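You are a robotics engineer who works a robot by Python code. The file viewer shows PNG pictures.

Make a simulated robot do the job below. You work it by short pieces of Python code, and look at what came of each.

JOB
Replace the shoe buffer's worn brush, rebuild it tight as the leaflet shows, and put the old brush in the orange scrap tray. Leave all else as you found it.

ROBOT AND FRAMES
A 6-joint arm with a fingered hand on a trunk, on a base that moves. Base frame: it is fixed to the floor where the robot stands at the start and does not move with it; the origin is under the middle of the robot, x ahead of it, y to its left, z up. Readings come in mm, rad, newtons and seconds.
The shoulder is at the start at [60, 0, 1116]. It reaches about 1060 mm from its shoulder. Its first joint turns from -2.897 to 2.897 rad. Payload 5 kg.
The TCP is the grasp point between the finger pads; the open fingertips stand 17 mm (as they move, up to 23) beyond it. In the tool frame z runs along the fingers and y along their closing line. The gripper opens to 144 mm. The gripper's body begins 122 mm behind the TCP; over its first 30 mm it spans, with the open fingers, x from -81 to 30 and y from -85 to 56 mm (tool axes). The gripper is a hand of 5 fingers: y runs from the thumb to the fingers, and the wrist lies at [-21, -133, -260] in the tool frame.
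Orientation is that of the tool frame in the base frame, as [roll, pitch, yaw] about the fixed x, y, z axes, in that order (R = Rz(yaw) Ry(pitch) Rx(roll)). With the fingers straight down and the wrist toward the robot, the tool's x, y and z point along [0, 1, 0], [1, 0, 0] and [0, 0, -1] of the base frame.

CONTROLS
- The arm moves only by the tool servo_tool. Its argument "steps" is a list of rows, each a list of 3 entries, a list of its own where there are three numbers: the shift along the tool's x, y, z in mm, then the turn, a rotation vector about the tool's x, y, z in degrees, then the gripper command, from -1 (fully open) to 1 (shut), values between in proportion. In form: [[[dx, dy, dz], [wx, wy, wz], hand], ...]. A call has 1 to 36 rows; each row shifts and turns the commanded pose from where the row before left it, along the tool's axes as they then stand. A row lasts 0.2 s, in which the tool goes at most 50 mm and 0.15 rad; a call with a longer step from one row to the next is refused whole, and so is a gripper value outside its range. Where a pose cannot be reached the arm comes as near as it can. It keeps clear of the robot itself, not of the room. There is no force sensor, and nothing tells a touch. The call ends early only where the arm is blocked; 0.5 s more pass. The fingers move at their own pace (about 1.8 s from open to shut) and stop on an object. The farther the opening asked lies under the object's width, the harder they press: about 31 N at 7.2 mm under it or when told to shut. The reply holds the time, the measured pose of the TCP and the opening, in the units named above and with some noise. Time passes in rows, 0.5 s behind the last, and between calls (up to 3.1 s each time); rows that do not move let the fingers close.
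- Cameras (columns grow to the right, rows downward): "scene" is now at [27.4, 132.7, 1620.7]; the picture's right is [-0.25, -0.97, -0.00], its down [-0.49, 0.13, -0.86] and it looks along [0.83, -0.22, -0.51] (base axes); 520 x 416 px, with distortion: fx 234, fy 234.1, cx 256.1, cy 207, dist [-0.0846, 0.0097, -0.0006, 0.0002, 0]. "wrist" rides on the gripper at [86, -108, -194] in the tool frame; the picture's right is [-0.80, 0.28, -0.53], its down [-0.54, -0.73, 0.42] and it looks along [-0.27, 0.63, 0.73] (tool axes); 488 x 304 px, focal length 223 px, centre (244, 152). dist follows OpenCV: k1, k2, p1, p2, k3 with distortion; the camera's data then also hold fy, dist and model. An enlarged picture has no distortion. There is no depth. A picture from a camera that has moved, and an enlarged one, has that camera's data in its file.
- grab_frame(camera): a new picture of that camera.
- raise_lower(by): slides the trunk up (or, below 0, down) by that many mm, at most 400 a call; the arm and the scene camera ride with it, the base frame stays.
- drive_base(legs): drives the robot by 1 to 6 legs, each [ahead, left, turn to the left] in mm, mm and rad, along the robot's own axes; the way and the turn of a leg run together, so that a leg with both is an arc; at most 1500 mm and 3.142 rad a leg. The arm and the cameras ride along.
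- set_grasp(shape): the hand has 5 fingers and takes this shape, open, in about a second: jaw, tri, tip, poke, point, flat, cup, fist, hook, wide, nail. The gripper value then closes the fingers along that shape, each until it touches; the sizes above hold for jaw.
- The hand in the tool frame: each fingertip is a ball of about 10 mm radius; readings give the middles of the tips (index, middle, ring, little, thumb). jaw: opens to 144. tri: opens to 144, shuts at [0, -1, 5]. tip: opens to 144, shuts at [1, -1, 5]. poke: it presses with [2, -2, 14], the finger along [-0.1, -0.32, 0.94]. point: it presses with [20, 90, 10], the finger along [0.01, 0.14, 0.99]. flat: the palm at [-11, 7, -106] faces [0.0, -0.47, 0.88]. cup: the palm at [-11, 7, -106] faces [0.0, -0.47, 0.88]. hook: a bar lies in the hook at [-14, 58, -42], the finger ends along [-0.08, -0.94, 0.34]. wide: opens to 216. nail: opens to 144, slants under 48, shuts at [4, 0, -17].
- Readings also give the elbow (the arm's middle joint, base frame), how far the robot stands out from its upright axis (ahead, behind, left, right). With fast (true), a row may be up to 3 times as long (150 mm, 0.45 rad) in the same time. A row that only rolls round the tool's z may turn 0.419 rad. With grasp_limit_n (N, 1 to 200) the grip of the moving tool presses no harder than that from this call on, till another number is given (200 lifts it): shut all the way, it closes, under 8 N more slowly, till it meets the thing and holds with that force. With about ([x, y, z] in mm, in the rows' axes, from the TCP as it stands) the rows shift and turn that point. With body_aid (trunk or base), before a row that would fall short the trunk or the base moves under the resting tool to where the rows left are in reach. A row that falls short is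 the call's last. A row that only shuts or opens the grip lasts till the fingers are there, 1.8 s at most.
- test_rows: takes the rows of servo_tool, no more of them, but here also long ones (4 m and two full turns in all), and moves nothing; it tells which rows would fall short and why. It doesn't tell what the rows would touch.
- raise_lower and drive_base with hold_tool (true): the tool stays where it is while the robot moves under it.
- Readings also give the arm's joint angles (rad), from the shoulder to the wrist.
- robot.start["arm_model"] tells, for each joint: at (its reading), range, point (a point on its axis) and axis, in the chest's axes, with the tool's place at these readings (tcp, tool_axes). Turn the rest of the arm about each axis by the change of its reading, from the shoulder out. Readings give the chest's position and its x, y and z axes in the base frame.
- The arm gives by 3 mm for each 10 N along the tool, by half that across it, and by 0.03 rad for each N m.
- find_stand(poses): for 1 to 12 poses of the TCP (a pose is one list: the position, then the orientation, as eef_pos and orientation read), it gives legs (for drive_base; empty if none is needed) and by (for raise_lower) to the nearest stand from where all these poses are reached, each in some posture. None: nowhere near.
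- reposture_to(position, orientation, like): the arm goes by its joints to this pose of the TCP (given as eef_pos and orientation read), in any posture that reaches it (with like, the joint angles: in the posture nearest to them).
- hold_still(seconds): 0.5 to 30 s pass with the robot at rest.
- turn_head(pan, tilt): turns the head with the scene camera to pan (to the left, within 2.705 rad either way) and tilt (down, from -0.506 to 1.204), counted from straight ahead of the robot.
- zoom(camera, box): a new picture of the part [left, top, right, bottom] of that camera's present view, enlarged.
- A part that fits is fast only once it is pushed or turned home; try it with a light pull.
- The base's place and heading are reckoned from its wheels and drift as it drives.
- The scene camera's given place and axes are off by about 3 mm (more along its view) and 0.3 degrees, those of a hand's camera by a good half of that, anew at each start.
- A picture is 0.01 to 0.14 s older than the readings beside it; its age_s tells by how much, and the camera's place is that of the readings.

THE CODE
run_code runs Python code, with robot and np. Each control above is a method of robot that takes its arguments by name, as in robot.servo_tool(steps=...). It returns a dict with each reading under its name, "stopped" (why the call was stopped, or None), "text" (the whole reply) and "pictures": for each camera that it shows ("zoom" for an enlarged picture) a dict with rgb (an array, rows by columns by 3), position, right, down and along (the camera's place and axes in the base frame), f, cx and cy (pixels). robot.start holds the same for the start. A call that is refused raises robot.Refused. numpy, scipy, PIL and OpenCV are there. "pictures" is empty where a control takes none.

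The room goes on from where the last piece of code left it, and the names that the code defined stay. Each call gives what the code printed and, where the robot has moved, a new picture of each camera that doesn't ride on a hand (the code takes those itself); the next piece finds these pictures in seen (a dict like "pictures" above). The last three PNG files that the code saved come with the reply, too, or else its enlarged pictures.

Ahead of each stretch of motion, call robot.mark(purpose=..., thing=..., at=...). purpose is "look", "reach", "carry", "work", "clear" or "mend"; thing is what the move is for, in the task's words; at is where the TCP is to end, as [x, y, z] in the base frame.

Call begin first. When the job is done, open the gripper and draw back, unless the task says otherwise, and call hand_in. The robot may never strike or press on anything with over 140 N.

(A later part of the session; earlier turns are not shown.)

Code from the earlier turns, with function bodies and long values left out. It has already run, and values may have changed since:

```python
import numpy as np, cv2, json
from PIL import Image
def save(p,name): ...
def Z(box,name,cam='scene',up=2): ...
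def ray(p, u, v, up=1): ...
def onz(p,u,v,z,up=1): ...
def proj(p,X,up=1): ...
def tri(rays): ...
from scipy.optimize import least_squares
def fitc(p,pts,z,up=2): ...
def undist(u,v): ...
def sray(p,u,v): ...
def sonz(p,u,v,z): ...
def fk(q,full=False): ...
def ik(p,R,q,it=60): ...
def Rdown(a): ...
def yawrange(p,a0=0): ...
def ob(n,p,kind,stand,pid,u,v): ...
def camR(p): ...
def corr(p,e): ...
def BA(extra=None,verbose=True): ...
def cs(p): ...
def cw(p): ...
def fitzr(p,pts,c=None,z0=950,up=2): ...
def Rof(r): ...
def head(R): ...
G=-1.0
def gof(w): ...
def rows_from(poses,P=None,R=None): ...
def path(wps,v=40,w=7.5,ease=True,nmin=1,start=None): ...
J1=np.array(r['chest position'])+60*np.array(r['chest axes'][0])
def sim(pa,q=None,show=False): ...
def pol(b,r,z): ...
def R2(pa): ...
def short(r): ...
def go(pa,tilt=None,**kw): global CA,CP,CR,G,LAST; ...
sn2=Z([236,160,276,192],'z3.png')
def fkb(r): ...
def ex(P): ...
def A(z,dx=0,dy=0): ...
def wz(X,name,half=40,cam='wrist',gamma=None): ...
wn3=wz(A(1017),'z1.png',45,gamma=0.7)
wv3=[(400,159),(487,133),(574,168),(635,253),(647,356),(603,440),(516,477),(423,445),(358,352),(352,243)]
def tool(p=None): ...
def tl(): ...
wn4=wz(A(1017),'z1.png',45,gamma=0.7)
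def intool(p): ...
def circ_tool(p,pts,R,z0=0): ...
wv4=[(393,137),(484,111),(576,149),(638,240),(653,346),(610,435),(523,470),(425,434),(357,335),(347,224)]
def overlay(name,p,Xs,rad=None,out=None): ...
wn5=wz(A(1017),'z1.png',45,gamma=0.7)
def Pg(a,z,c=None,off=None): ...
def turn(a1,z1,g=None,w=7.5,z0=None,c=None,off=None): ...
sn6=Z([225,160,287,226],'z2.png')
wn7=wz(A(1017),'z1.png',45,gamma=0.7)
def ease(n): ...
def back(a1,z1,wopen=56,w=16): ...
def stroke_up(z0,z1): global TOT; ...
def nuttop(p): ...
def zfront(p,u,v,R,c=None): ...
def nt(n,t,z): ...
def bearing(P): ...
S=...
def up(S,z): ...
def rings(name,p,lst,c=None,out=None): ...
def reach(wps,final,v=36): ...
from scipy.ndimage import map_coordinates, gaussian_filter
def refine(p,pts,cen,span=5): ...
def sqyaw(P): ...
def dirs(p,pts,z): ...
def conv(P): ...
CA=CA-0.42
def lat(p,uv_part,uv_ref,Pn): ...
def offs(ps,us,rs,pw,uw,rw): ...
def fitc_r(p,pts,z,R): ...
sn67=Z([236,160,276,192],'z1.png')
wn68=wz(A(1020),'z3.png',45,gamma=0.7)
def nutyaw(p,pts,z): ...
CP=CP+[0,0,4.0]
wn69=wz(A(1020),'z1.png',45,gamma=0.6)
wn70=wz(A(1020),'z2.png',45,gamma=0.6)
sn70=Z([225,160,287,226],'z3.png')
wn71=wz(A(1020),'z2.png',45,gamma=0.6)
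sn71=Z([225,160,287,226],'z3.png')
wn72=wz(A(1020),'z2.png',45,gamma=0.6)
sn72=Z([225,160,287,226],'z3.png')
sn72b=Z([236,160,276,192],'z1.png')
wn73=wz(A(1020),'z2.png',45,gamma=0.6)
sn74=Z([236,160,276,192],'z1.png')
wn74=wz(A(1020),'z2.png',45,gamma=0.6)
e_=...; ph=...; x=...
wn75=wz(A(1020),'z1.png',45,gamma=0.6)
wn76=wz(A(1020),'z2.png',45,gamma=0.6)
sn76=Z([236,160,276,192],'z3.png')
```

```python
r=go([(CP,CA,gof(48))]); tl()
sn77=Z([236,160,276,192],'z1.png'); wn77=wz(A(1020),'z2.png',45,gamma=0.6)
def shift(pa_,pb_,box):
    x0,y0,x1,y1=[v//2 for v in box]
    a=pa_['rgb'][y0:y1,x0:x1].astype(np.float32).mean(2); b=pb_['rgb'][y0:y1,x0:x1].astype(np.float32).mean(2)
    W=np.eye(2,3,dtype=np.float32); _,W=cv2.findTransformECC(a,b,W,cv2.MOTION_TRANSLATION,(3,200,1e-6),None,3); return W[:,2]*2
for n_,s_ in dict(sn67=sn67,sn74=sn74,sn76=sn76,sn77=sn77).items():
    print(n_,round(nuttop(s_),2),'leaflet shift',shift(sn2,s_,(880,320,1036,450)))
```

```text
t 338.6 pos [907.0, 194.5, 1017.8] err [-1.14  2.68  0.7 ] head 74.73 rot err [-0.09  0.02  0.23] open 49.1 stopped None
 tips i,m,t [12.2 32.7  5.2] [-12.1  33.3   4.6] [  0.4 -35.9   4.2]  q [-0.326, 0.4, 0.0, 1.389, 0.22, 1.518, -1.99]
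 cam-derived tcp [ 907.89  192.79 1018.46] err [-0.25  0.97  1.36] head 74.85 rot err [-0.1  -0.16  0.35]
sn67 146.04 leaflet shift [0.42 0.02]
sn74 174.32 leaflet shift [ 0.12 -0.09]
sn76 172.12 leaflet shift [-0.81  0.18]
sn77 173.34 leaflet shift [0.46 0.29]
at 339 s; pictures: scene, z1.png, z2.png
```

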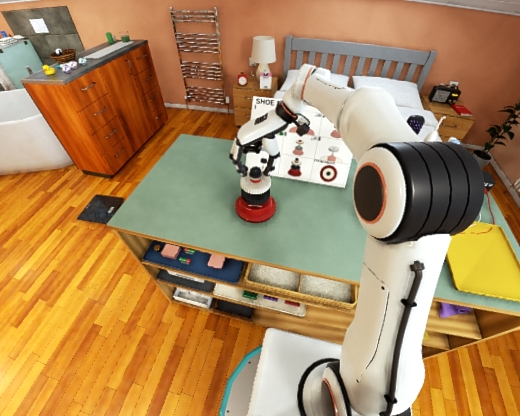

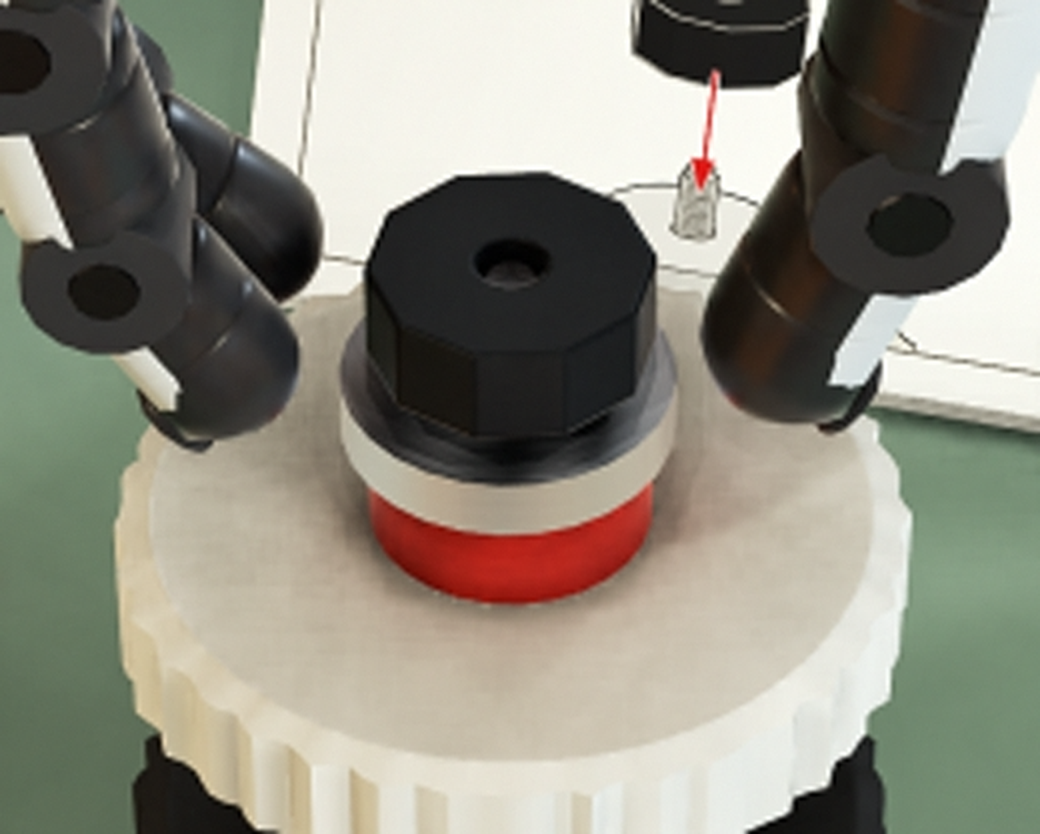

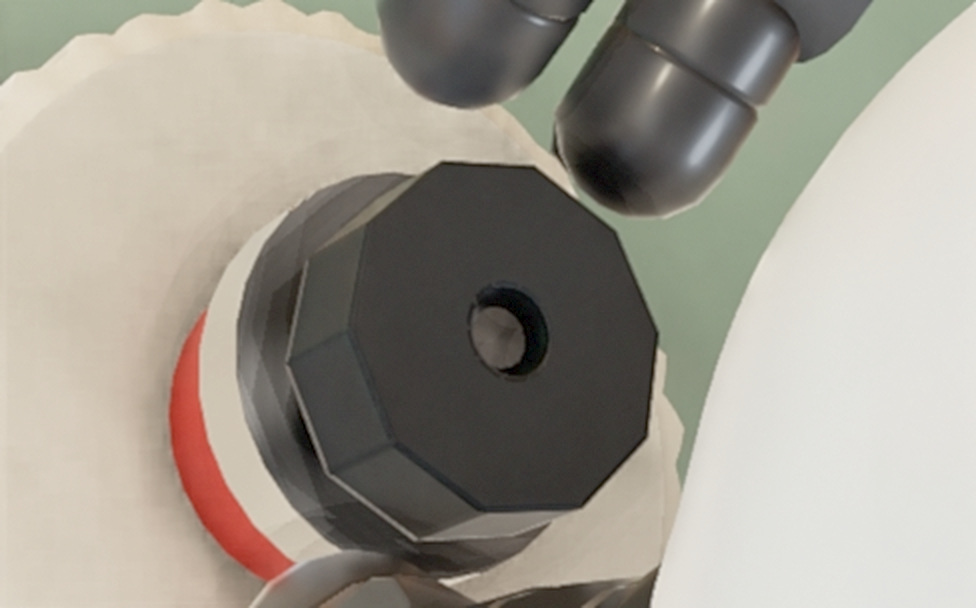

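```python
sn78=Z([225,160,287,226],'z1.png')
for n_,s_ in dict(sn70=sn70,sn71=sn71,sn72=sn72,sn78=sn78).items():
    print(n_,'label',shift(sn6,s_,(410,566,600,600)),'base rim L',shift(sn6,s_,(250,560,330,720)),'front',shift(sn6,s_,(400,750,560,815)))
x,e_,ph=nutyaw(wn77,[(442,161),(535,166),(616,231),(659,335),(647,438),(582,510),(484,508),(396,444),(353,331),(367,224)],0); print(x,e_,ph,'base angle',(74.8+90-ph)%36)
def crop(p,box,s=3):
    x0,y0,x1,y1=[v//2 for v in box]; a=p['rgb'][y0:y1,x0:x1].astype(float); a=(255*(a/255)**0.55).astype(np.uint8)
    return np.array(Image.fromarray(a).resize((a.shape[1]*s,a.shape[0]*s),Image.LANCZOS))
Image.fromarray(np.vstack([np.hstack([crop(s_,(330,150,700,560)) for s_ in row]) for row in [(sn2,sn74),(sn77,sn67)]])).save('z2.png')
```

```text
sn70 label [-0.66  0.43] base rim L [-0.17  1.39] front [-1.01  0.55]
sn71 label [0.04 0.63] base rim L [-0.22  0.53] front [-0.54  0.56]
sn72 label [0.28 0.82] base rim L [-0.25  0.4 ] front [-0.37  0.77]
sn78 label [-2.8  -0.38] base rim L [-1.57  0.18] front [-1.22  0.19]
[-1.82 -1.39 -0.78] 0.25568781287460496 7.24301186470084 base angle 13.556988135299179
at 339 s; pictures: z1.png, z2.png
```

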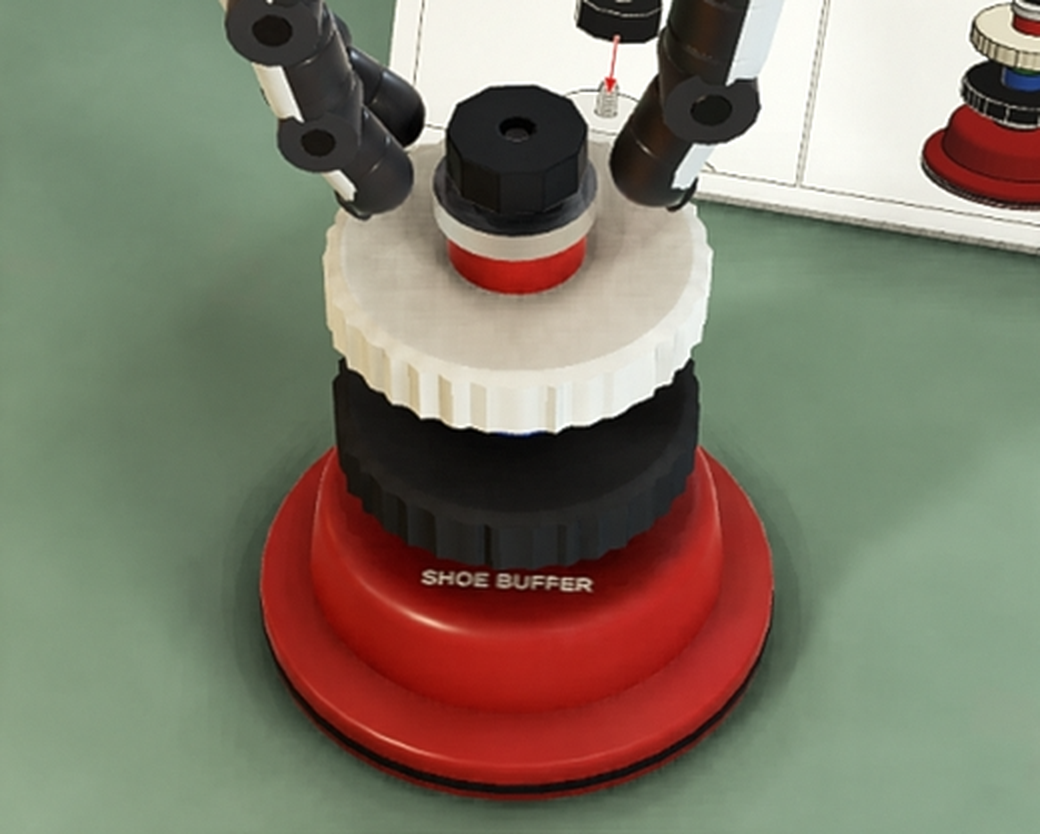

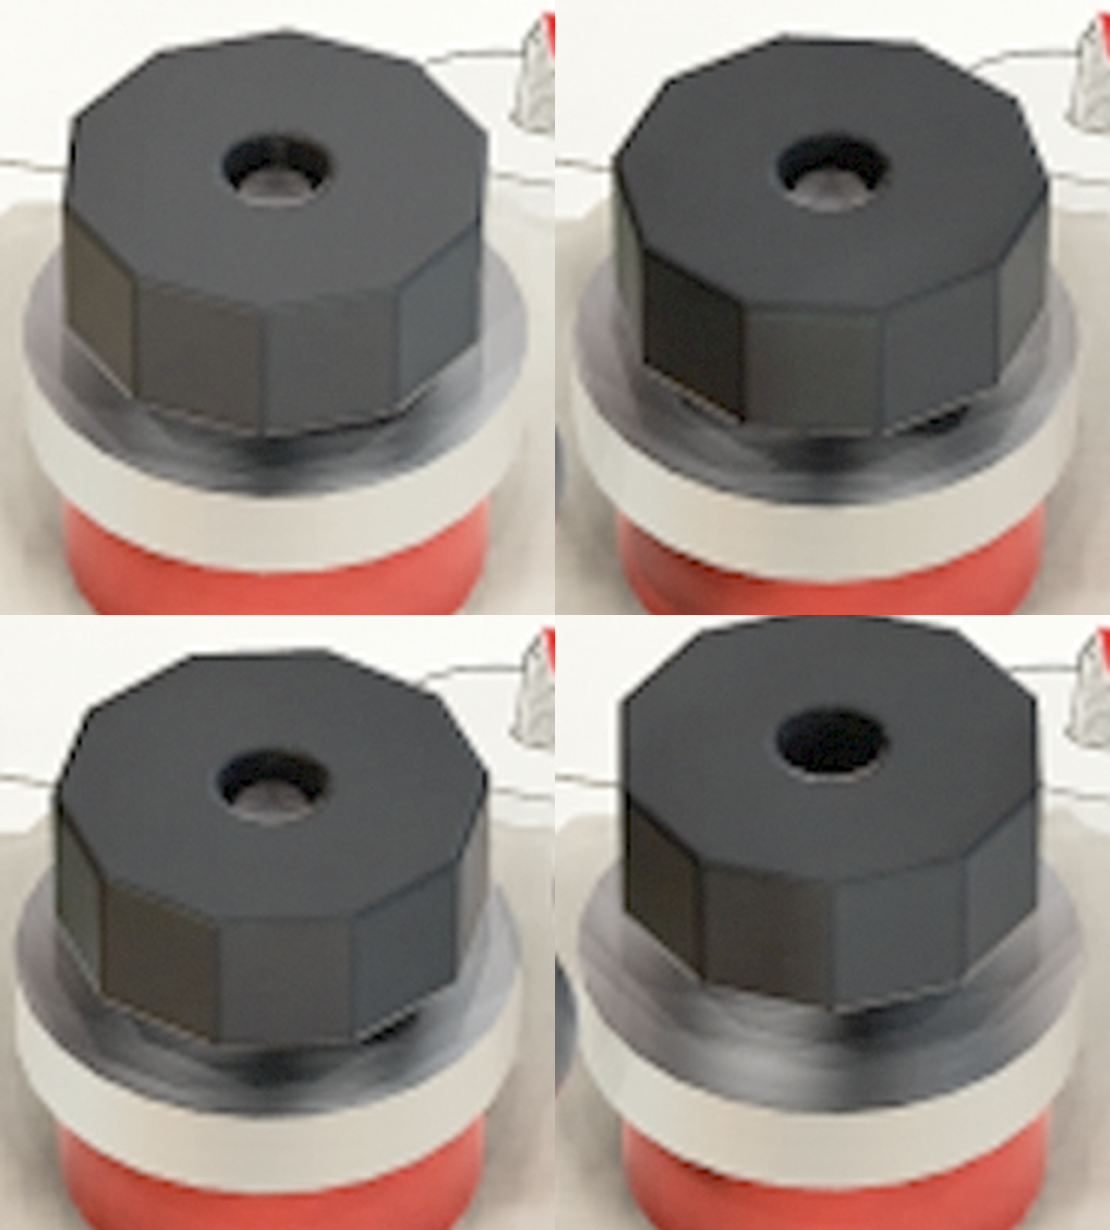

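```python
AXC=np.array([908.4,191.9])
r=go([(Pg(74.5,1019.0),74.5,gof(46)),(Pg(74.5,1019.0),74.5,gof(20))]); tl()
wn79=wz(A(1020),'z1.png',45,gamma=0.6)
r=go(turn(40,1018.8,w=6)); tl()
wn80=wz(A(1020),'z2.png',45,gamma=0.6); sn80=Z([225,160,287,226],'z3.png'); sn80b=robot.zoom(camera='scene',box=[236,160,276,192])['pictures']['zoom']
print('label',shift(sn78,sn80,(410,566,600,600)),'base rim L',shift(sn78,sn80,(250,560,330,720)))
```

```text
t 340.1 pos [906.9, 192.0, 1019.1] err [-1.34  0.68  0.1 ] head 74.55 rot err [ 0.15 -0.22  0.05] open 25.5 stopped None
 tips i,m,t [11.2 19.9  5. ] [-11.5  21.6   6.5] [  0.6 -26.5   3.8]  q [-0.325, 0.396, 0.0, 1.389, 0.223, 1.518, -1.991]
 cam-derived tcp [ 908.    191.88 1019.94] err [-0.24  0.56  0.94] head 74.67 rot err [ 0.18 -0.35  0.17]
t 342.2 pos [906.8, 191.2, 1020.0] err [-1.14 -0.31  1.2 ] head 40.18 rot err [ 0.05 -0.15  0.18] open 19.2 stopped None
 tips i,m,t [13.1 18.6  6. ] [-12.5  17.8   4.7] [ -1.3 -21.5   4. ]  q [-0.377, 0.182, 0.0, 1.674, 0.291, 0.991, -1.265]
 cam-derived tcp [ 906.86  191.71 1021.67] err [-1.08  0.19  2.87] head 40.27 rot err [-0.07 -0.15  0.27]
label [-0.59 -0.03] base rim L [-0.51  0.18]
at 342 s; pictures: scene, z1.png, z2.png, z3.png
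```

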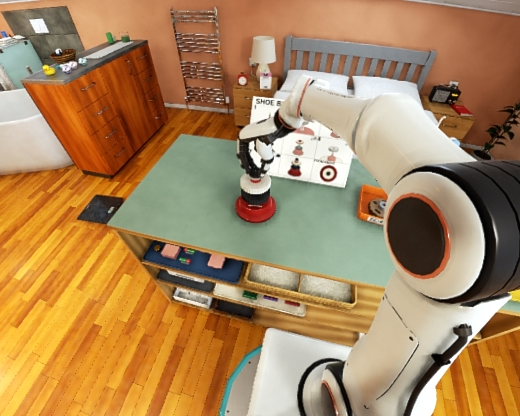

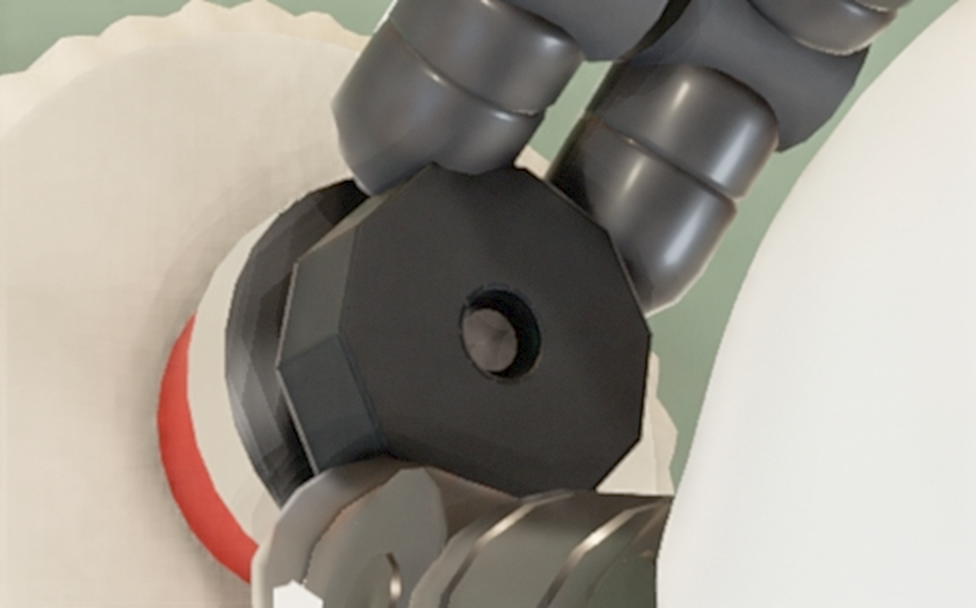

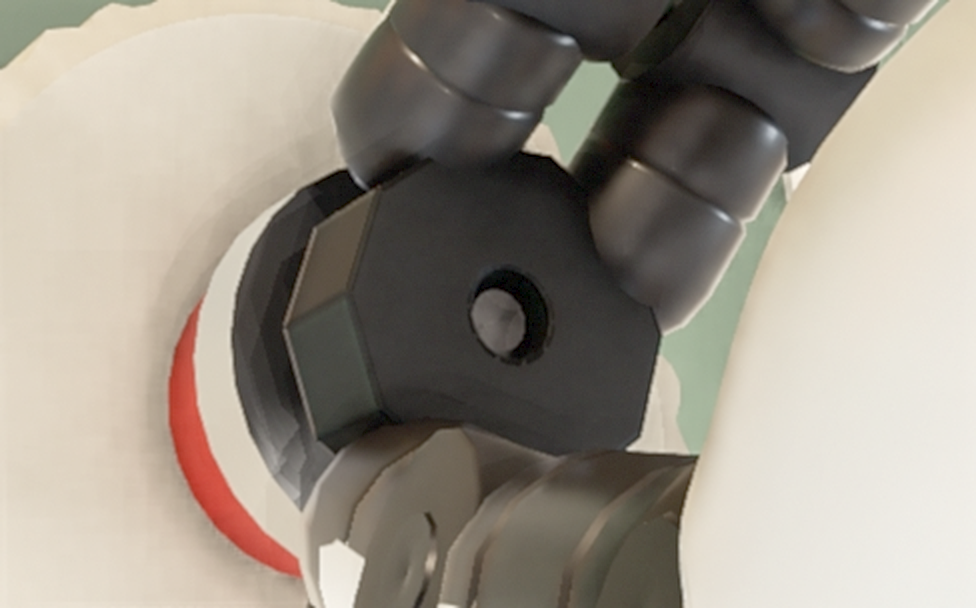

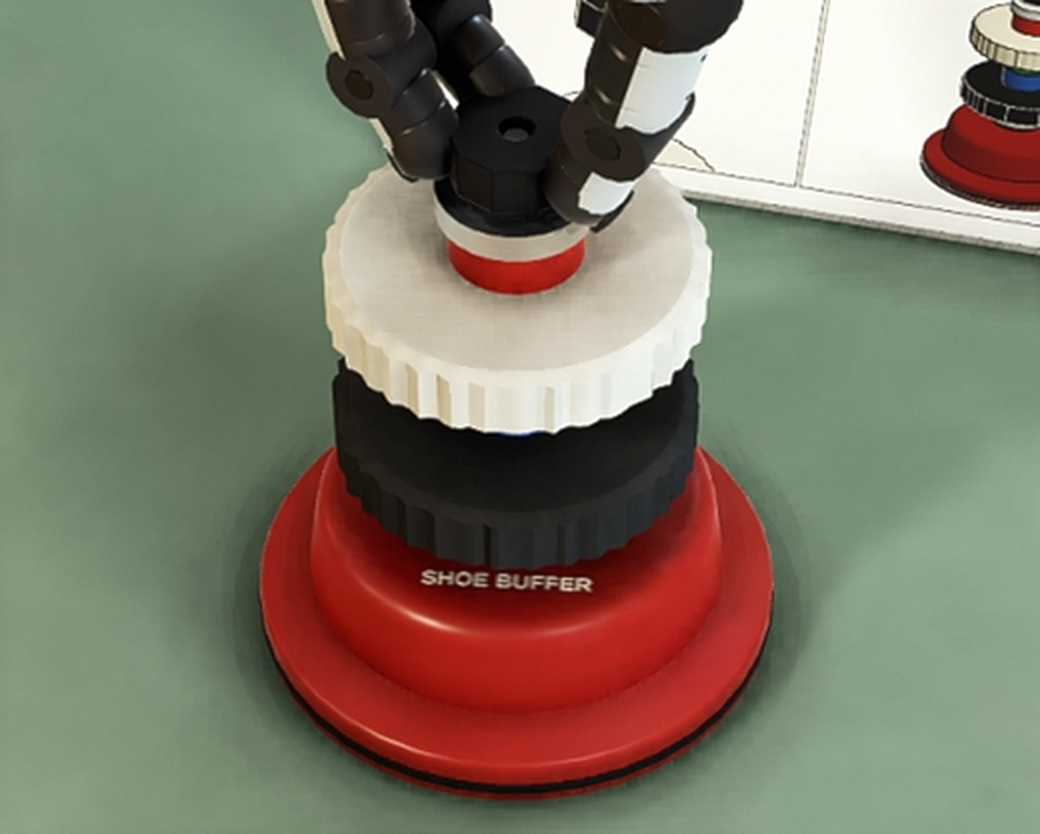

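```python
import matplotlib; matplotlib.use('Agg'); import matplotlib.pyplot as plt
S=dict(orig=sn2,s72=sn72b,s74=sn74,s76=sn76,s77=sn77,s80=sn80b)
fig,ax=plt.subplots(2,6,figsize=(18,8))
for i,(n_,s_) in enumerate(S.items()):
    a=s_['rgb'].astype(float).mean(2)
    ax[0,i].imshow(a[110:155,234:280],cmap='gray',vmin=0,vmax=75,extent=(233.5,279.5,154.5,109.5),interpolation='bicubic'); ax[0,i].set_title(n_)
    ax[1,i].plot(a[110:155,253:261].mean(1),np.arange(110,155)); ax[1,i].set_ylim(154.5,109.5); ax[1,i].grid()
plt.tight_layout(); plt.savefig('z1.png',dpi=70)
x,e_,ph=nutyaw(wn80,[(551,156),(661,333),(641,436),(381,413),(349,294),(379,187)],0); print(x,e_,ph,'base angle',(40.2+90-ph)%36)
x,e_,ph=nutyaw(wn79,[(525,167),(607,232),(650,336),(640,438),(384,447),(342,333),(358,226)],0); print(x,e_,ph,'base angle',(74.6+90-ph)%36)
```

```text
Traceback (most recent call last):
  File "code105", line 2, in <module>
    import matplotlib; matplotlib.use('Agg'); import matplotlib.pyplot as plt
    ^^^^^^^^^^^^^^^^^
ModuleNotFoundError: No module named 'matplotlib'
at 342 s; pictures: none, as the robot has not moved
```

```python
S=dict(orig=sn2,s72=sn72b,s74=sn74,s76=sn76,s77=sn77,s80=sn80b); tiles=[]
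for n_,s_ in S.items():
    a=s_['rgb'].astype(float).mean(2); c=a[112:152,235:279]
    tiles.append(cv2.resize(np.clip(c/70*255,0,255).astype(np.uint8),None,fx=8,fy=8,interpolation=cv2.INTER_CUBIC))
    print(n_,np.round(a[115:149,253:261].mean(1)).astype(int))
Image.fromarray(np.vstack([np.hstack(tiles[:3]),np.hstack(tiles[3:])])).save('z1.png')
x,e_,ph=nutyaw(wn80,[(551,156),(661,333),(641,436),(381,413),(349,294),(379,187)],0); print(x,e_,ph,'base angle',(40.2+90-ph)%36)
x,e_,ph=nutyaw(wn79,[(525,167),(607,232),(650,336),(640,438),(384,447),(342,333),(358,226)],0); print(x,e_,ph,'base angle',(74.6+90-ph)%36)
```

```text
orig [45 44 42 37 28 17 10 10  9  7  6  6  5  3  4  8 14 21 29 29 26 26 30 34 36 49 68 73 60 47 44 45 45 45]
s72 [20 19 17 14  9  5  2  3  3  2  2  1  1  0  1  2  7 17 26 29 26 26 27 28 28 35 46 51 49 41 30 21 20 22]
s74 [32 30 28 24 17 11  5  5  3  3  2  2  1  1  1  2  8 18 27 31 30 30 30 32 35 43 52 59 63 58 44 31 29 32]
s76 [26 22 16  9  4  2  0  1  2  1  1  1  1  0  2  7 14 18 20 22 22 23 25 29 33 45 62 62 42 25 25 30 31 31]
s77 [36 35 33 30 21 12  7  5  5  4  3  2  2  1  3  7 13 19 22 24 24 26 27 31 33 42 53 58 56 48 41 37 35 37]
s80 [27 26 22 16 11  7  4  3  2  2  2  2  2  1  3  7 15 20 25 27 28 29 31 35 37 44 53 55 47 37 31 28 27 28]
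[-0.98 -0.1   0.92] 0.23333083230226492 13.132838530468026 base angle 9.067161469531968
[-1.86 -0.22  1.79] 0.20500605003518757 6.796911820001085 base angle 13.803088179998895
at 342 s; pictures: z1.png
```

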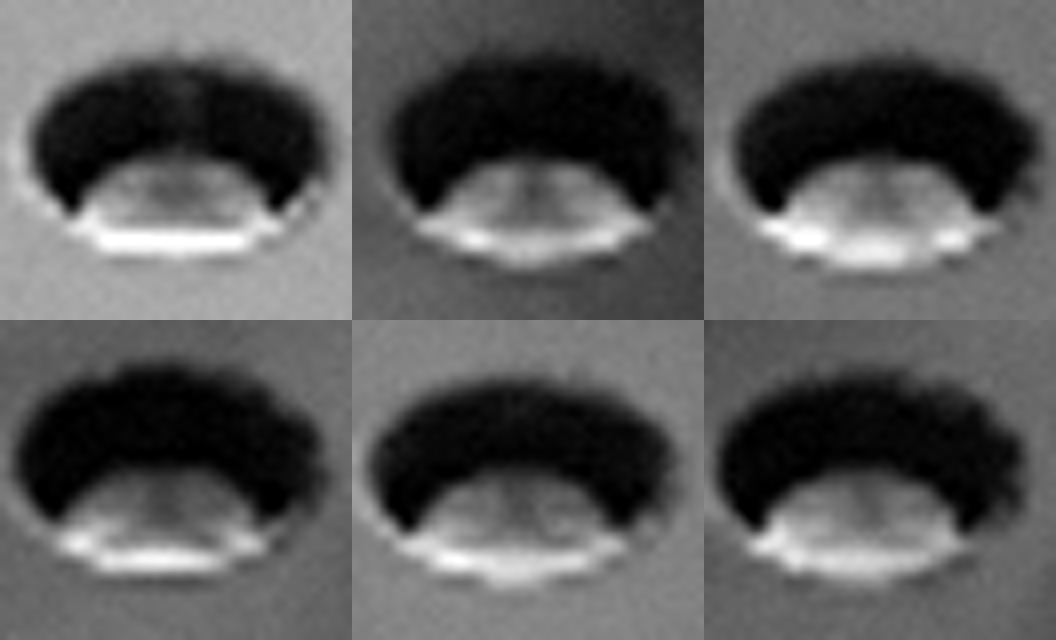

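```python
Wp=dict(o_wn4=(wn4,(506,287)),o_wn5=(wn5,(496,300)),out180=(wn7,(513,317)),out154=(wn68,(490,315)),out154b=(wn69,(497,331)),out37=(wn70,(496,311)),w71=(wn71,(496,297)),w72=(wn72,(491,318)),w73=(wn73,(477,298)),w74=(wn74,(492,333)),w75=(wn75,(486,338)),w76=(wn76,(501,328)),w77=(wn77,(508,331)),w79=(wn79,(500,333)),w80=(wn80,(511,315)))
tiles=[]
for n_,(p_,c_) in Wp.items():
    q=intool(p_); X=onz(q,*c_,0,2); a=p_['rgb'].astype(float).mean(2)
    h=X[:2]-q['position'][:2]; h=np.r_[h/np.linalg.norm(h),0]; n=np.array([-h[1],h[0],0])
    s=np.arange(-6,6.01,0.05); w=np.arange(-6,6.01,0.05)
    Gd=X+s[None,:,None]*h+w[:,None,None]*n; U=proj(q,Gd.reshape(-1,3)).reshape(len(w),len(s),2)
    I=map_coordinates(a,[U[...,1],U[...,0]],order=3)
    pr=I[np.abs(w)<=0.9].mean(0); g=np.gradient(gaussian_filter(pr,2))
    def pk(lo,hi,sg):
        m=np.where((s>lo)&(s<hi))[0]; k=m[np.argmax(sg*g[m])]; ww=np.clip(sg*g[k-5:k+6],0,None)**2; return (s[k-5:k+6]*ww).sum()/ww.sum()
    e0=pk(-5.2,-2.8,1); e1=pk(-0.8,2.5,-1); print(n_,'near %.2f far %.2f width %.2f'%(e0,e1,e1-e0))
    t=np.clip(I/np.percentile(I,99)*255,0,255).astype(np.uint8); t=cv2.putText(t.copy(),n_,(3,16),0,0.6,255,1); tiles.append(t)
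Image.fromarray(np.vstack([np.hstack(tiles[i:i+5]) for i in (0,5,10)])).save('z1.png')
```

```text
o_wn4 near -4.75 far 0.91 width 5.66
o_wn5 near -4.69 far 0.84 width 5.53
out180 near -4.47 far 0.70 width 5.17
out154 near -4.43 far 0.66 width 5.09
out154b near -4.43 far 0.74 width 5.17
out37 near -4.57 far 0.80 width 5.37
w71 near -4.35 far 1.03 width 5.38
w72 near -4.54 far 1.09 width 5.62
w73 near -4.54 far 1.15 width 5.69
w74 near -4.40 far 1.39 width 5.78
w75 near -4.29 far 1.39 width 5.69
w76 near -4.28 far 1.45 width 5.73
w77 near -4.24 far 1.59 width 5.83
w79 near -4.22 far 1.50 width 5.72
w80 near -4.38 far 1.35 width 5.73
at 342 s; pictures: z1.png
```

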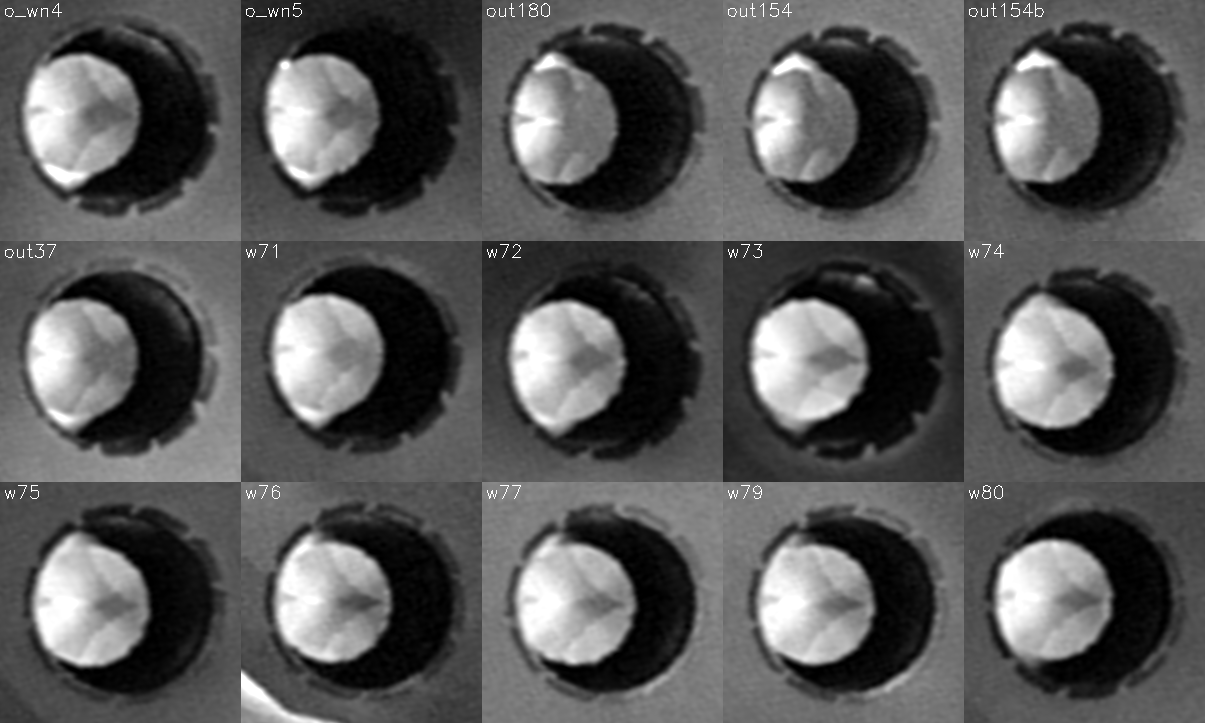

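```python
r=go([(CP,CA,gof(50))]); tl()
wn81=wz(A(1020),'z1.png',45,gamma=0.6); sn81=Z([236,160,276,192],'z2.png')
def level(p_,verts):
    q=intool(p_); x,e_=circ_tool(p_,verts,17.9,0); X=np.array([onz(q,u,v,x[2],2) for u,v in verts]).mean(0)
    a=p_['rgb'].astype(float).mean(2); h=X[:2]-q['position'][:2]; k=np.linalg.norm(h)/(X[2]-q['position'][2]); h=np.r_[h/np.linalg.norm(h),0]; n=np.array([-h[1],h[0],0])
    c=X-1.7*h; pts=[]; s=np.arange(1.5,4.3,0.02)
    for t in np.radians(np.arange(-75,76,5)):
        d=np.cos(t)*h+np.sin(t)*n; U=proj(q,c+s[:,None]*d); g=-np.gradient(gaussian_filter(map_coordinates(a,[U[:,1],U[:,0]],order=3),5)); j=np.argmax(g); pts.append((c+s[j]*d-X))
    pts=np.array(pts); P2=np.c_[pts@h,pts@n]; f=least_squares(lambda z:np.linalg.norm(P2-z,axis=1)-2.85,[-1.7,0],loss='soft_l1',f_scale=0.05)
    return f.x,-f.x[0]/k,np.std(f.fun)
V68=[(456,141),(546,167),(618,248),(642,355),(611,453),(531,503),(428,481),(351,395),(331,277),(368,183)]
V74=[(432,161),(525,171),(606,241),(646,349),(630,452),(560,519),(459,516),(372,443),(333,326),(353,220)]
V77=[(442,161),(535,166),(616,231),(659,335),(647,438),(582,510),(484,508),(396,444),(353,331),(367,224)]
for n_,p_,V_ in [('orig3',wn3,wv3),('orig4',wn4,wv4),('w68',wn68,V68),('w74',wn74,V74),('w77',wn77,V77)]: print(n_,level(p_,V_))
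print(nuttop(sn81),shift(sn2,sn81,(880,320,1036,450)))
```

```text
t 343.7 pos [906.5, 192.3, 1018.5] err [-1.44  0.79 -0.3 ] head 40.18 rot err [-0.11 -0.14  0.18] open 51.0 stopped None
 tips i,m,t [11.5 35.4  5.9] [-11.6  35.1   4.9] [ -0.4 -36.    4.1]  q [-0.379, 0.183, 0.0, 1.674, 0.29, 0.988, -1.262]
 cam-derived tcp [ 906.39  193.44 1019.43] err [-1.55  1.93  0.63] head 40.22 rot err [-0.23 -0.1   0.22]
orig3 (array([-1.47, -0.05]), np.float64(2.2748769194051333), np.float64(0.07133763505314077))
orig4 (array([-1.68, -0.03]), np.float64(2.286718583081411), np.float64(0.04456348193725513))
w68 (array([-2.08, -0.06]), np.float64(3.0033994781332636), np.float64(0.04574729560705727))
w74 (array([-1.47, -0.1 ]), np.float64(2.052665214116565), np.float64(0.06520408941012651))
w77 (array([-1.47, -0.1 ]), np.float64(2.036585844318648), np.float64(0.059935627080143467))
172.83940487226397 [51.73  8.6 ]
at 344 s; pictures: scene, z1.png, z2.png
```

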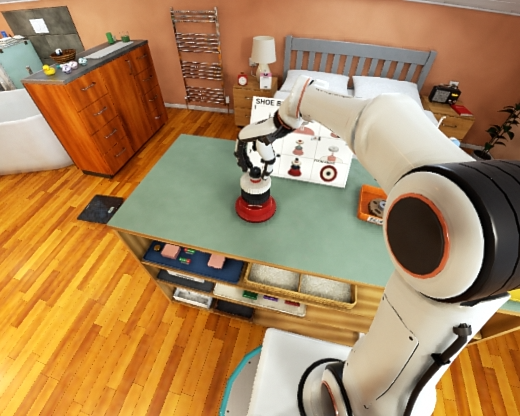

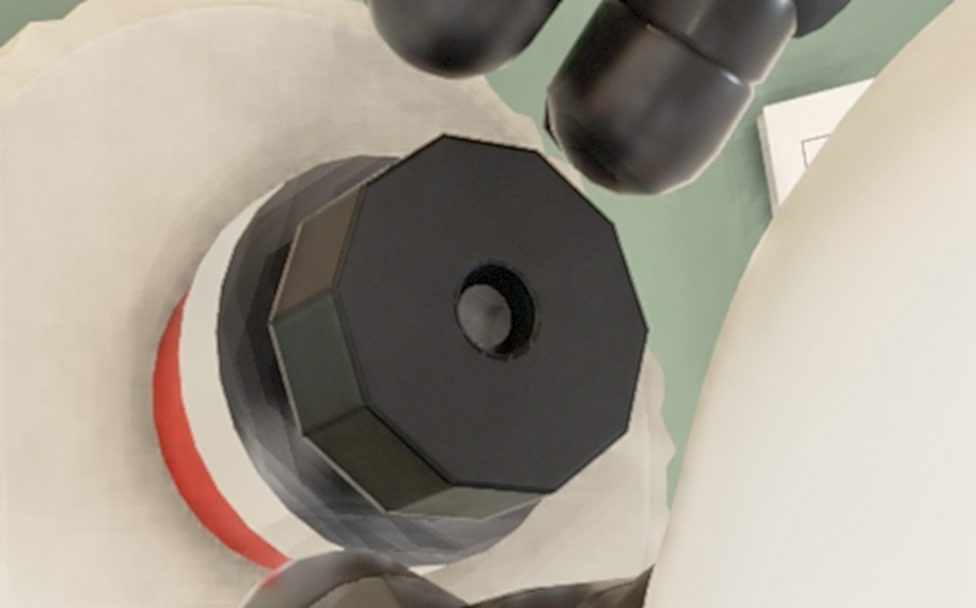

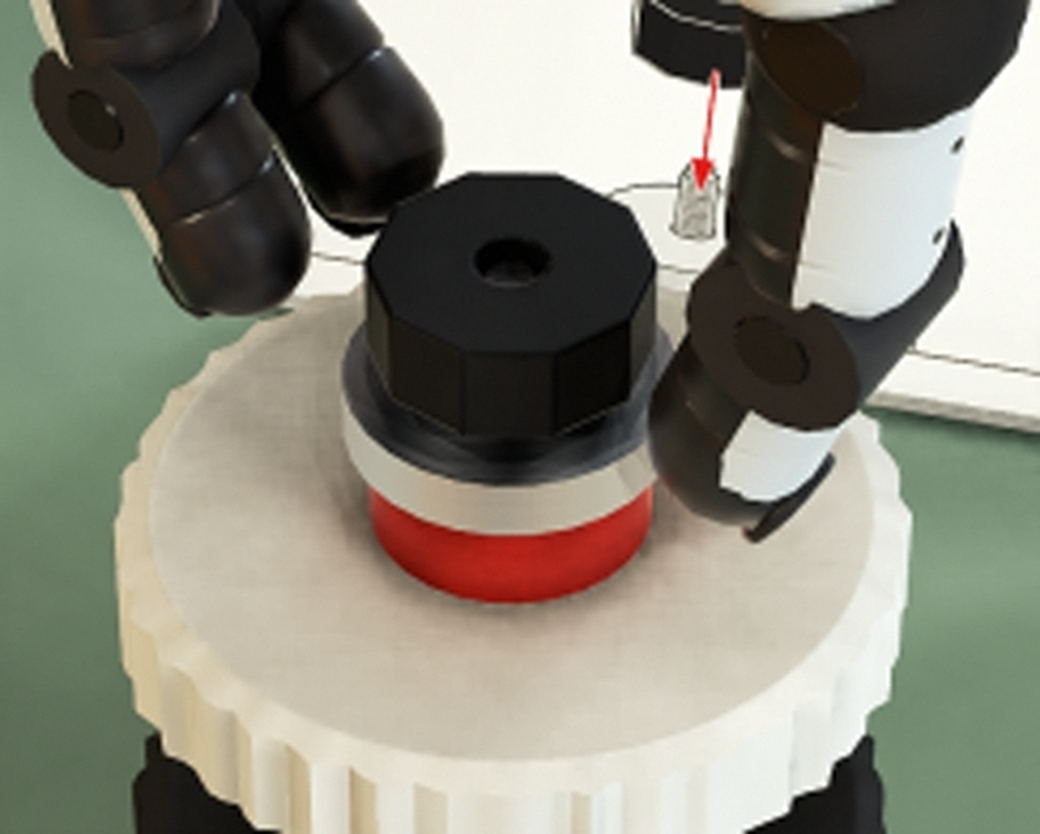

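```python
V81=[(444,134),(536,150),(613,224),(648,330),(628,432),(553,492),(453,485),(369,405),(336,288),(362,184)]
print(level(wn81,V81)); x,e_,ph=nutyaw(wn81,V81,0); print(x,ph,'base angle',(40.2+90-ph)%36)
# refine the picked corners by fitting the ten top edges, for a better centre
def refine_poly(p_,verts):
    V=np.array(verts,float); a=gaussian_filter(p_['rgb'].astype(float).mean(2),0.6); L=[]
    for i in range(10):
        A_,B_=V[i],V[(i+1)%10]; t=(B_-A_)/np.linalg.norm(B_-A_); n=np.array([t[1],-t[0]]); s=np.arange(-6,6.01,0.1); pr=0
        for f in np.linspace(0.2,0.8,15):
            U=(A_+f*(B_-A_)+s[:,None]*n+0.5)/2-0.5; pr=pr+map_coordinates(a,[U[:,1],U[:,0]],order=3)
        g=np.abs(np.gradient(pr)); L.append((s[np.argmax(g)],g.max()/15*10))
    return np.round(np.array(L),1).T
for n_,p_,V_ in [('orig4',wn4,wv4),('w68',wn68,V68),('w74',wn74,V74),('w77',wn77,V77),('w81',wn81,V81)]: print(n_,refine_poly(p_,V_)[0])
```

```text
(array([-1.48, -0.08]), np.float64(2.0507672955692446), np.float64(0.051440225912774265))
[-1.88 -0.31  0.62] 13.257607771142027 base angle 8.942392228857955
orig4 [ 0.9 -0.5 -0.5 -0.1  0.7  2.   4.3  5.9 -3.4  2.5]
w68 [0.5 0.6 0.3 0.5 0.5 4.2 4.5 6.  4.3 2.5]
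w74 [ 0.8  1.   1.1 -0.3 -0.4  1.5  4.3  6.   4.2  2.1]
w77 [ 0.8  0.3  0.4 -0.1 -0.6  2.4  5.5  6.   4.7  2.2]
w81 [ 0.9  1.   0.7 -0.2  0.5  2.2  4.4  6.   4.4  0.9]
at 344 s; pictures: none, as the robot has not moved
```

```python
AXC=np.array([908.3,191.4])
r=go(turn(57,1018.6,g=gof(50),w=7)+[(Pg(57,1018.6),57,gof(20))]); tl()
wn82=wz(A(1020),'z1.png',45,gamma=0.6); sn82=robot.zoom(camera='scene',box=[236,160,276,192])['pictures']['zoom']
r=go([(Pg(a_,1018.5),a_,G) for a_ in (54,50,47,45)]); tl()
wn83=wz(A(1020),'z2.png',45,gamma=0.6); sn83=robot.zoom(camera='scene',box=[236,160,276,192])['pictures']['zoom']
Image.fromarray(np.hstack([crop(s_,(330,150,700,560)) for s_ in (sn82,sn83)])).save('z3.png')
```

```text
t 346.5 pos [907.2, 190.8, 1019.6] err [-0.77 -0.1   1.  ] head 57.08 rot err [-0.15 -0.17  0.08] open 23.5 stopped None
 tips i,m,t [13.2 17.3  4.9] [-13.6  16.8   5.1] [  1.6 -20.1   2.1]  q [-0.339, 0.278, 0.0, 1.552, 0.302, 1.237, -1.648]
 cam-derived tcp [ 907.72  190.16 1020.66] err [-0.25 -0.74  2.06] head 56.98 rot err [-0.12 -0.24 -0.02]
t 347.8 pos [906.3, 192.1, 1019.4] err [-1.58  1.12  0.9 ] head 45.62 rot err [0.1  0.15 0.62] open 21.3 stopped None
 tips i,m,t [11.3 17.9  5.2] [-11.6  18.7   5.2] [ -0.4 -22.5   4.7]  q [-0.361, 0.215, 0.0, 1.632, 0.305, 1.075, -1.393]
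 cam-derived tcp [ 905.9   193.46 1020.66] err [-1.97  2.49  2.16] head 45.63 rot err [0.12 0.24 0.63]
at 348 s; pictures: scene, z1.png, z2.png, z3.png
```

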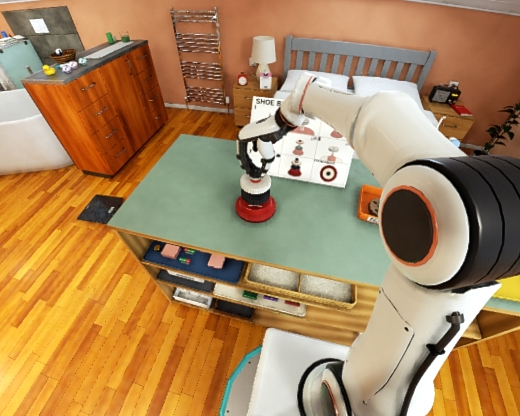

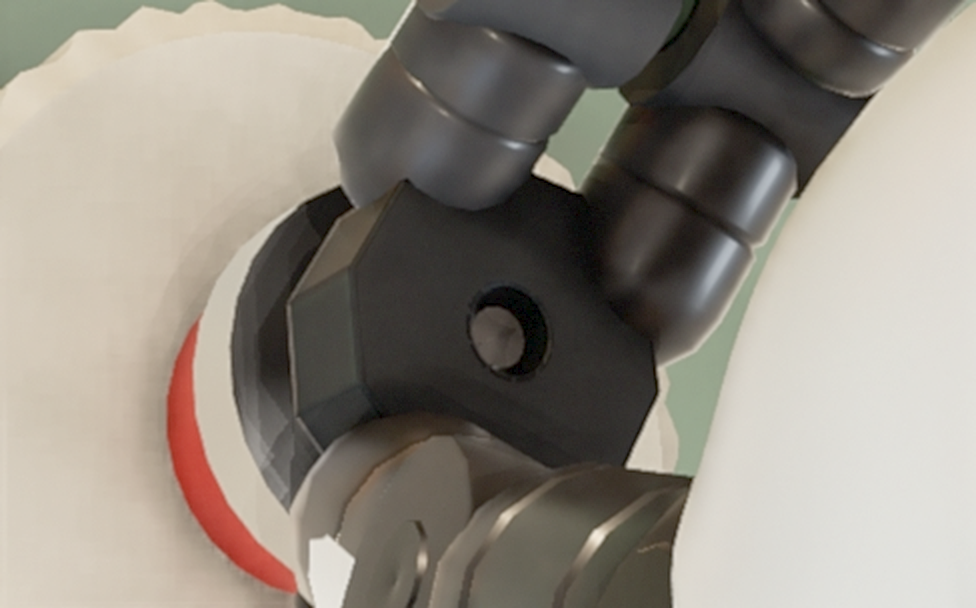

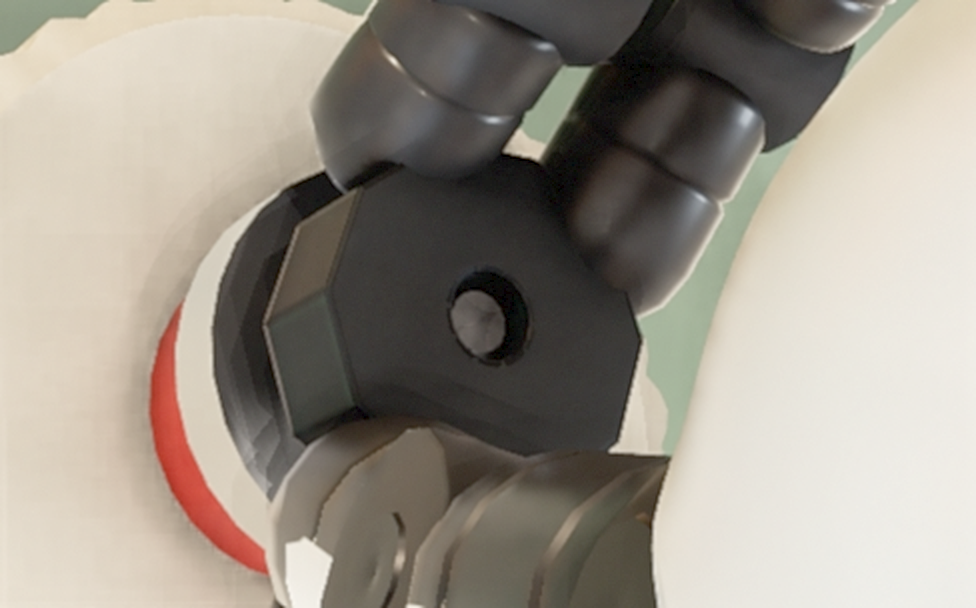

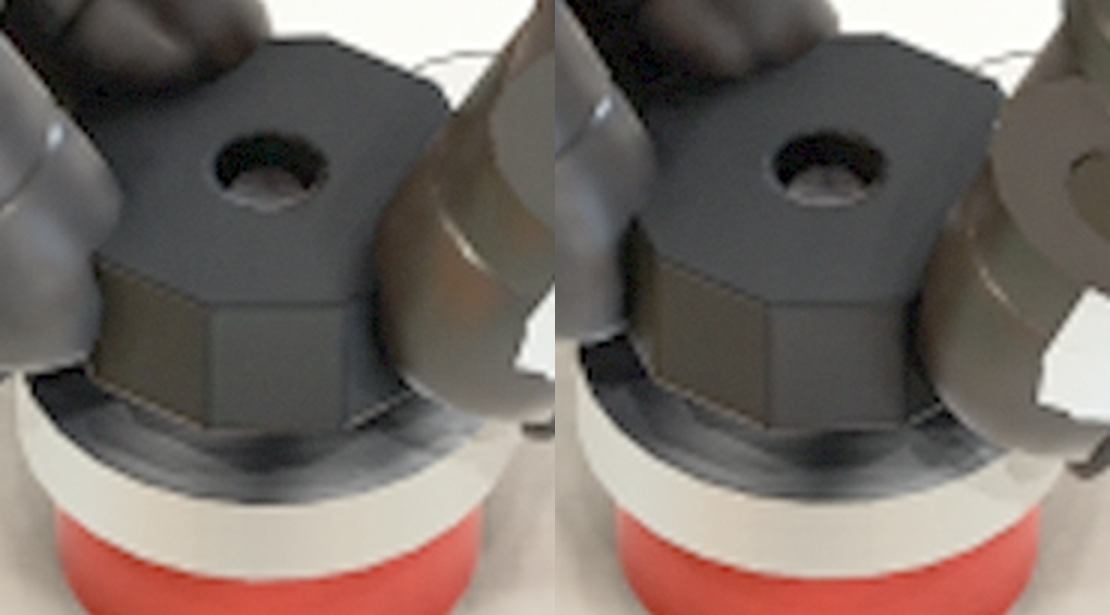

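```python
print(CP,CA,G)
print(gof(20),gof(56),pol(-15,560,1100))
```

```text
[ 907.88  190.98 1018.5 ] 45 0.7222222222222222
0.7222222222222222 0.2222222222222222 [ 851.52  -47.19 1100.  ]
at 348 s; pictures: none, as the robot has not moved
```

```python
st=(CP.copy(),45,gof(56))
wps=[(up(CP,1050),45,gof(56)),(np.array([895,170,1085.]),45,gof(70)),(np.array([850,40,1110.]),45,-1)]
pa=path(wps,v=35,start=st)
for p,a,g in pa: print(np.round(p,1),round(a,1),round(g,2), round(np.hypot(*(p[:2]-np.array(J1[:2]))),0))
t=robot.test_rows(steps=R2([(CP,CA,gof(56))]+pa))
print(t['text'])
Z([180,100,340,260],'z1.png')
```

```text
[ 907.9  191.  1035. ] 45.0 0.22 605.0
[ 905.   186.6 1065.5] 45.0 0.18 601.0
[ 891.   161.8 1089.1] 45.0 -0.04 584.0
[ 878.5  131.8 1099.7] 45.0 -0.29 569.0
[ 865.8   94.6 1106.8] 45.0 -0.58 555.0
[ 855.3   59.5 1109.6] 45.0 -0.85 546.0
[ 850.   40. 1110.] 45.0 -1.0 542.0
every row is in reach
fingertips at the last pose, as now bent (base frame): [[854.0, 62.0, 1105.0], [871.0, 46.0, 1106.0], [870.0, 12.0, 1204.0], [881.0, -1.0, 1211.0], [833.0, 25.0, 1107.0]]
at 348 s; pictures: scene, z1.png
```

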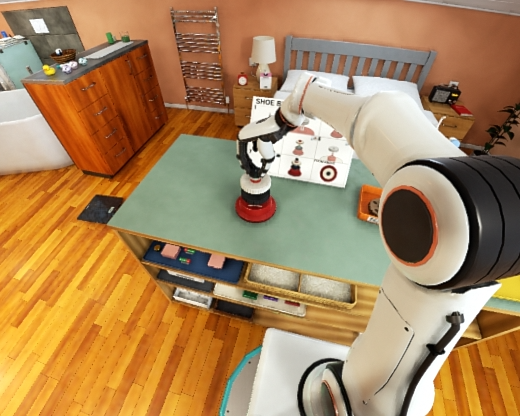

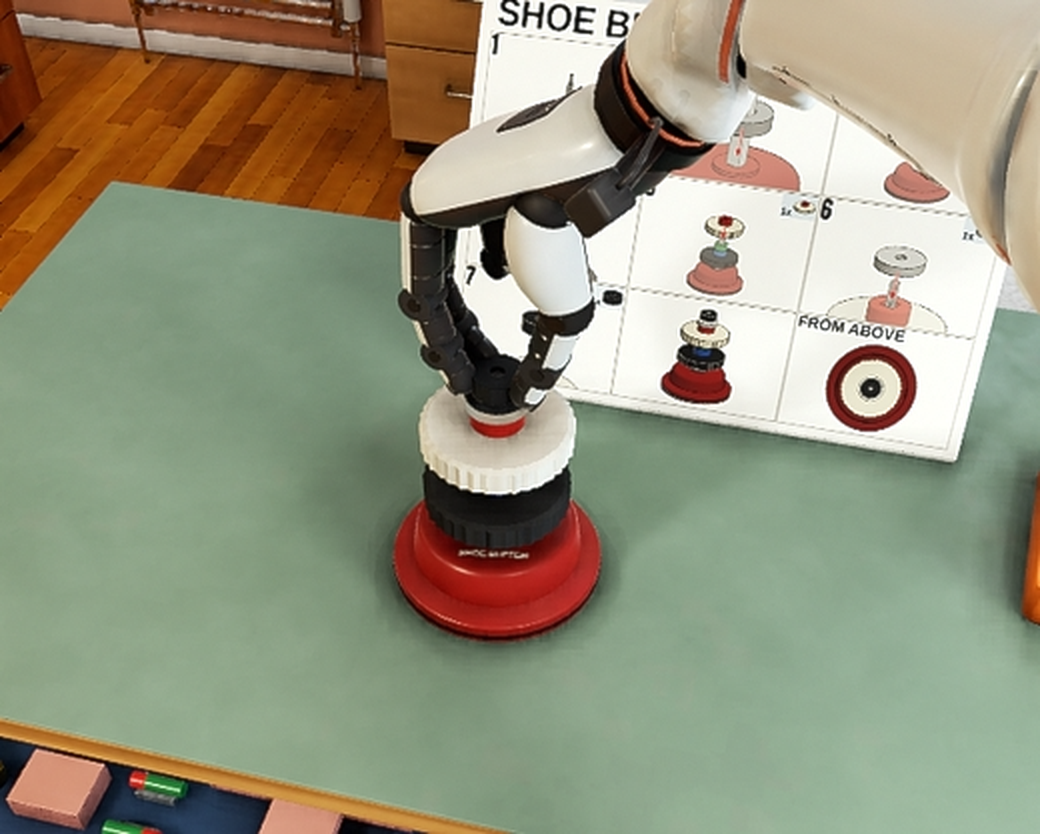

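```python
robot.mark(purpose='clear',thing="shoe buffer's nut",at=[850,40,1110])
r=go([(CP.copy(),CA,gof(56))]+pa)
print(r['text'])
Z([215,150,297,232],'z1.png')
Z([330,110,520,300],'z2.png')
```

```text
t 351.1 pos [846.1, 41.4, 1109.7] err [-3.9  1.4 -0.3] head 45.28 rot err [0.15 0.1  0.28] open 134.1 stopped None
 tips i,m,t [12.3 78.9  5.1] [-11.5  80.7   4.8] [ -0.8 -80.8   3. ]  q [-0.045, 0.103, 0.0, 1.55, 0.185, 1.485, -1.698]
clock: 351.1
eef_pos: [846.1, 41.4, 1109.7]
orientation: [3.141, -0.003, 2.361]
opening: 134.1
shape: tri
fingertips: [[12.3, 78.9, 5.1], [-11.5, 80.7, 4.8], [-35.4, -10.5, -78.3], [-52.3, -11.1, -88.5], [-0.8, -80.8, 3.0]]
joint angles: [-0.045, 0.103, 0.0, 1.55, 0.185, 1.485, -1.698]
elbow: [383.0, 70.6, 1364.1]
joints allow a turn about the tool's z of: [2.967, -1.047]
trunk travel left (down, up): [-425.0, 165.0]
robot x, y, heading: [255.1, 118.0, -0.394]
stands out: [673.0, 319.0, 319.0, 319.0]
chest position: [255.1, 120.6, 1018.5]
chest axes: [[0.9233, -0.3842, -0.0009], [0.3842, 0.9233, -0.0006], [0.0011, 0.0002, 1.0]]
head pan, tilt: [0.248, 0.852]
at 353 s; pictures: scene, z1.png, z2.png
```

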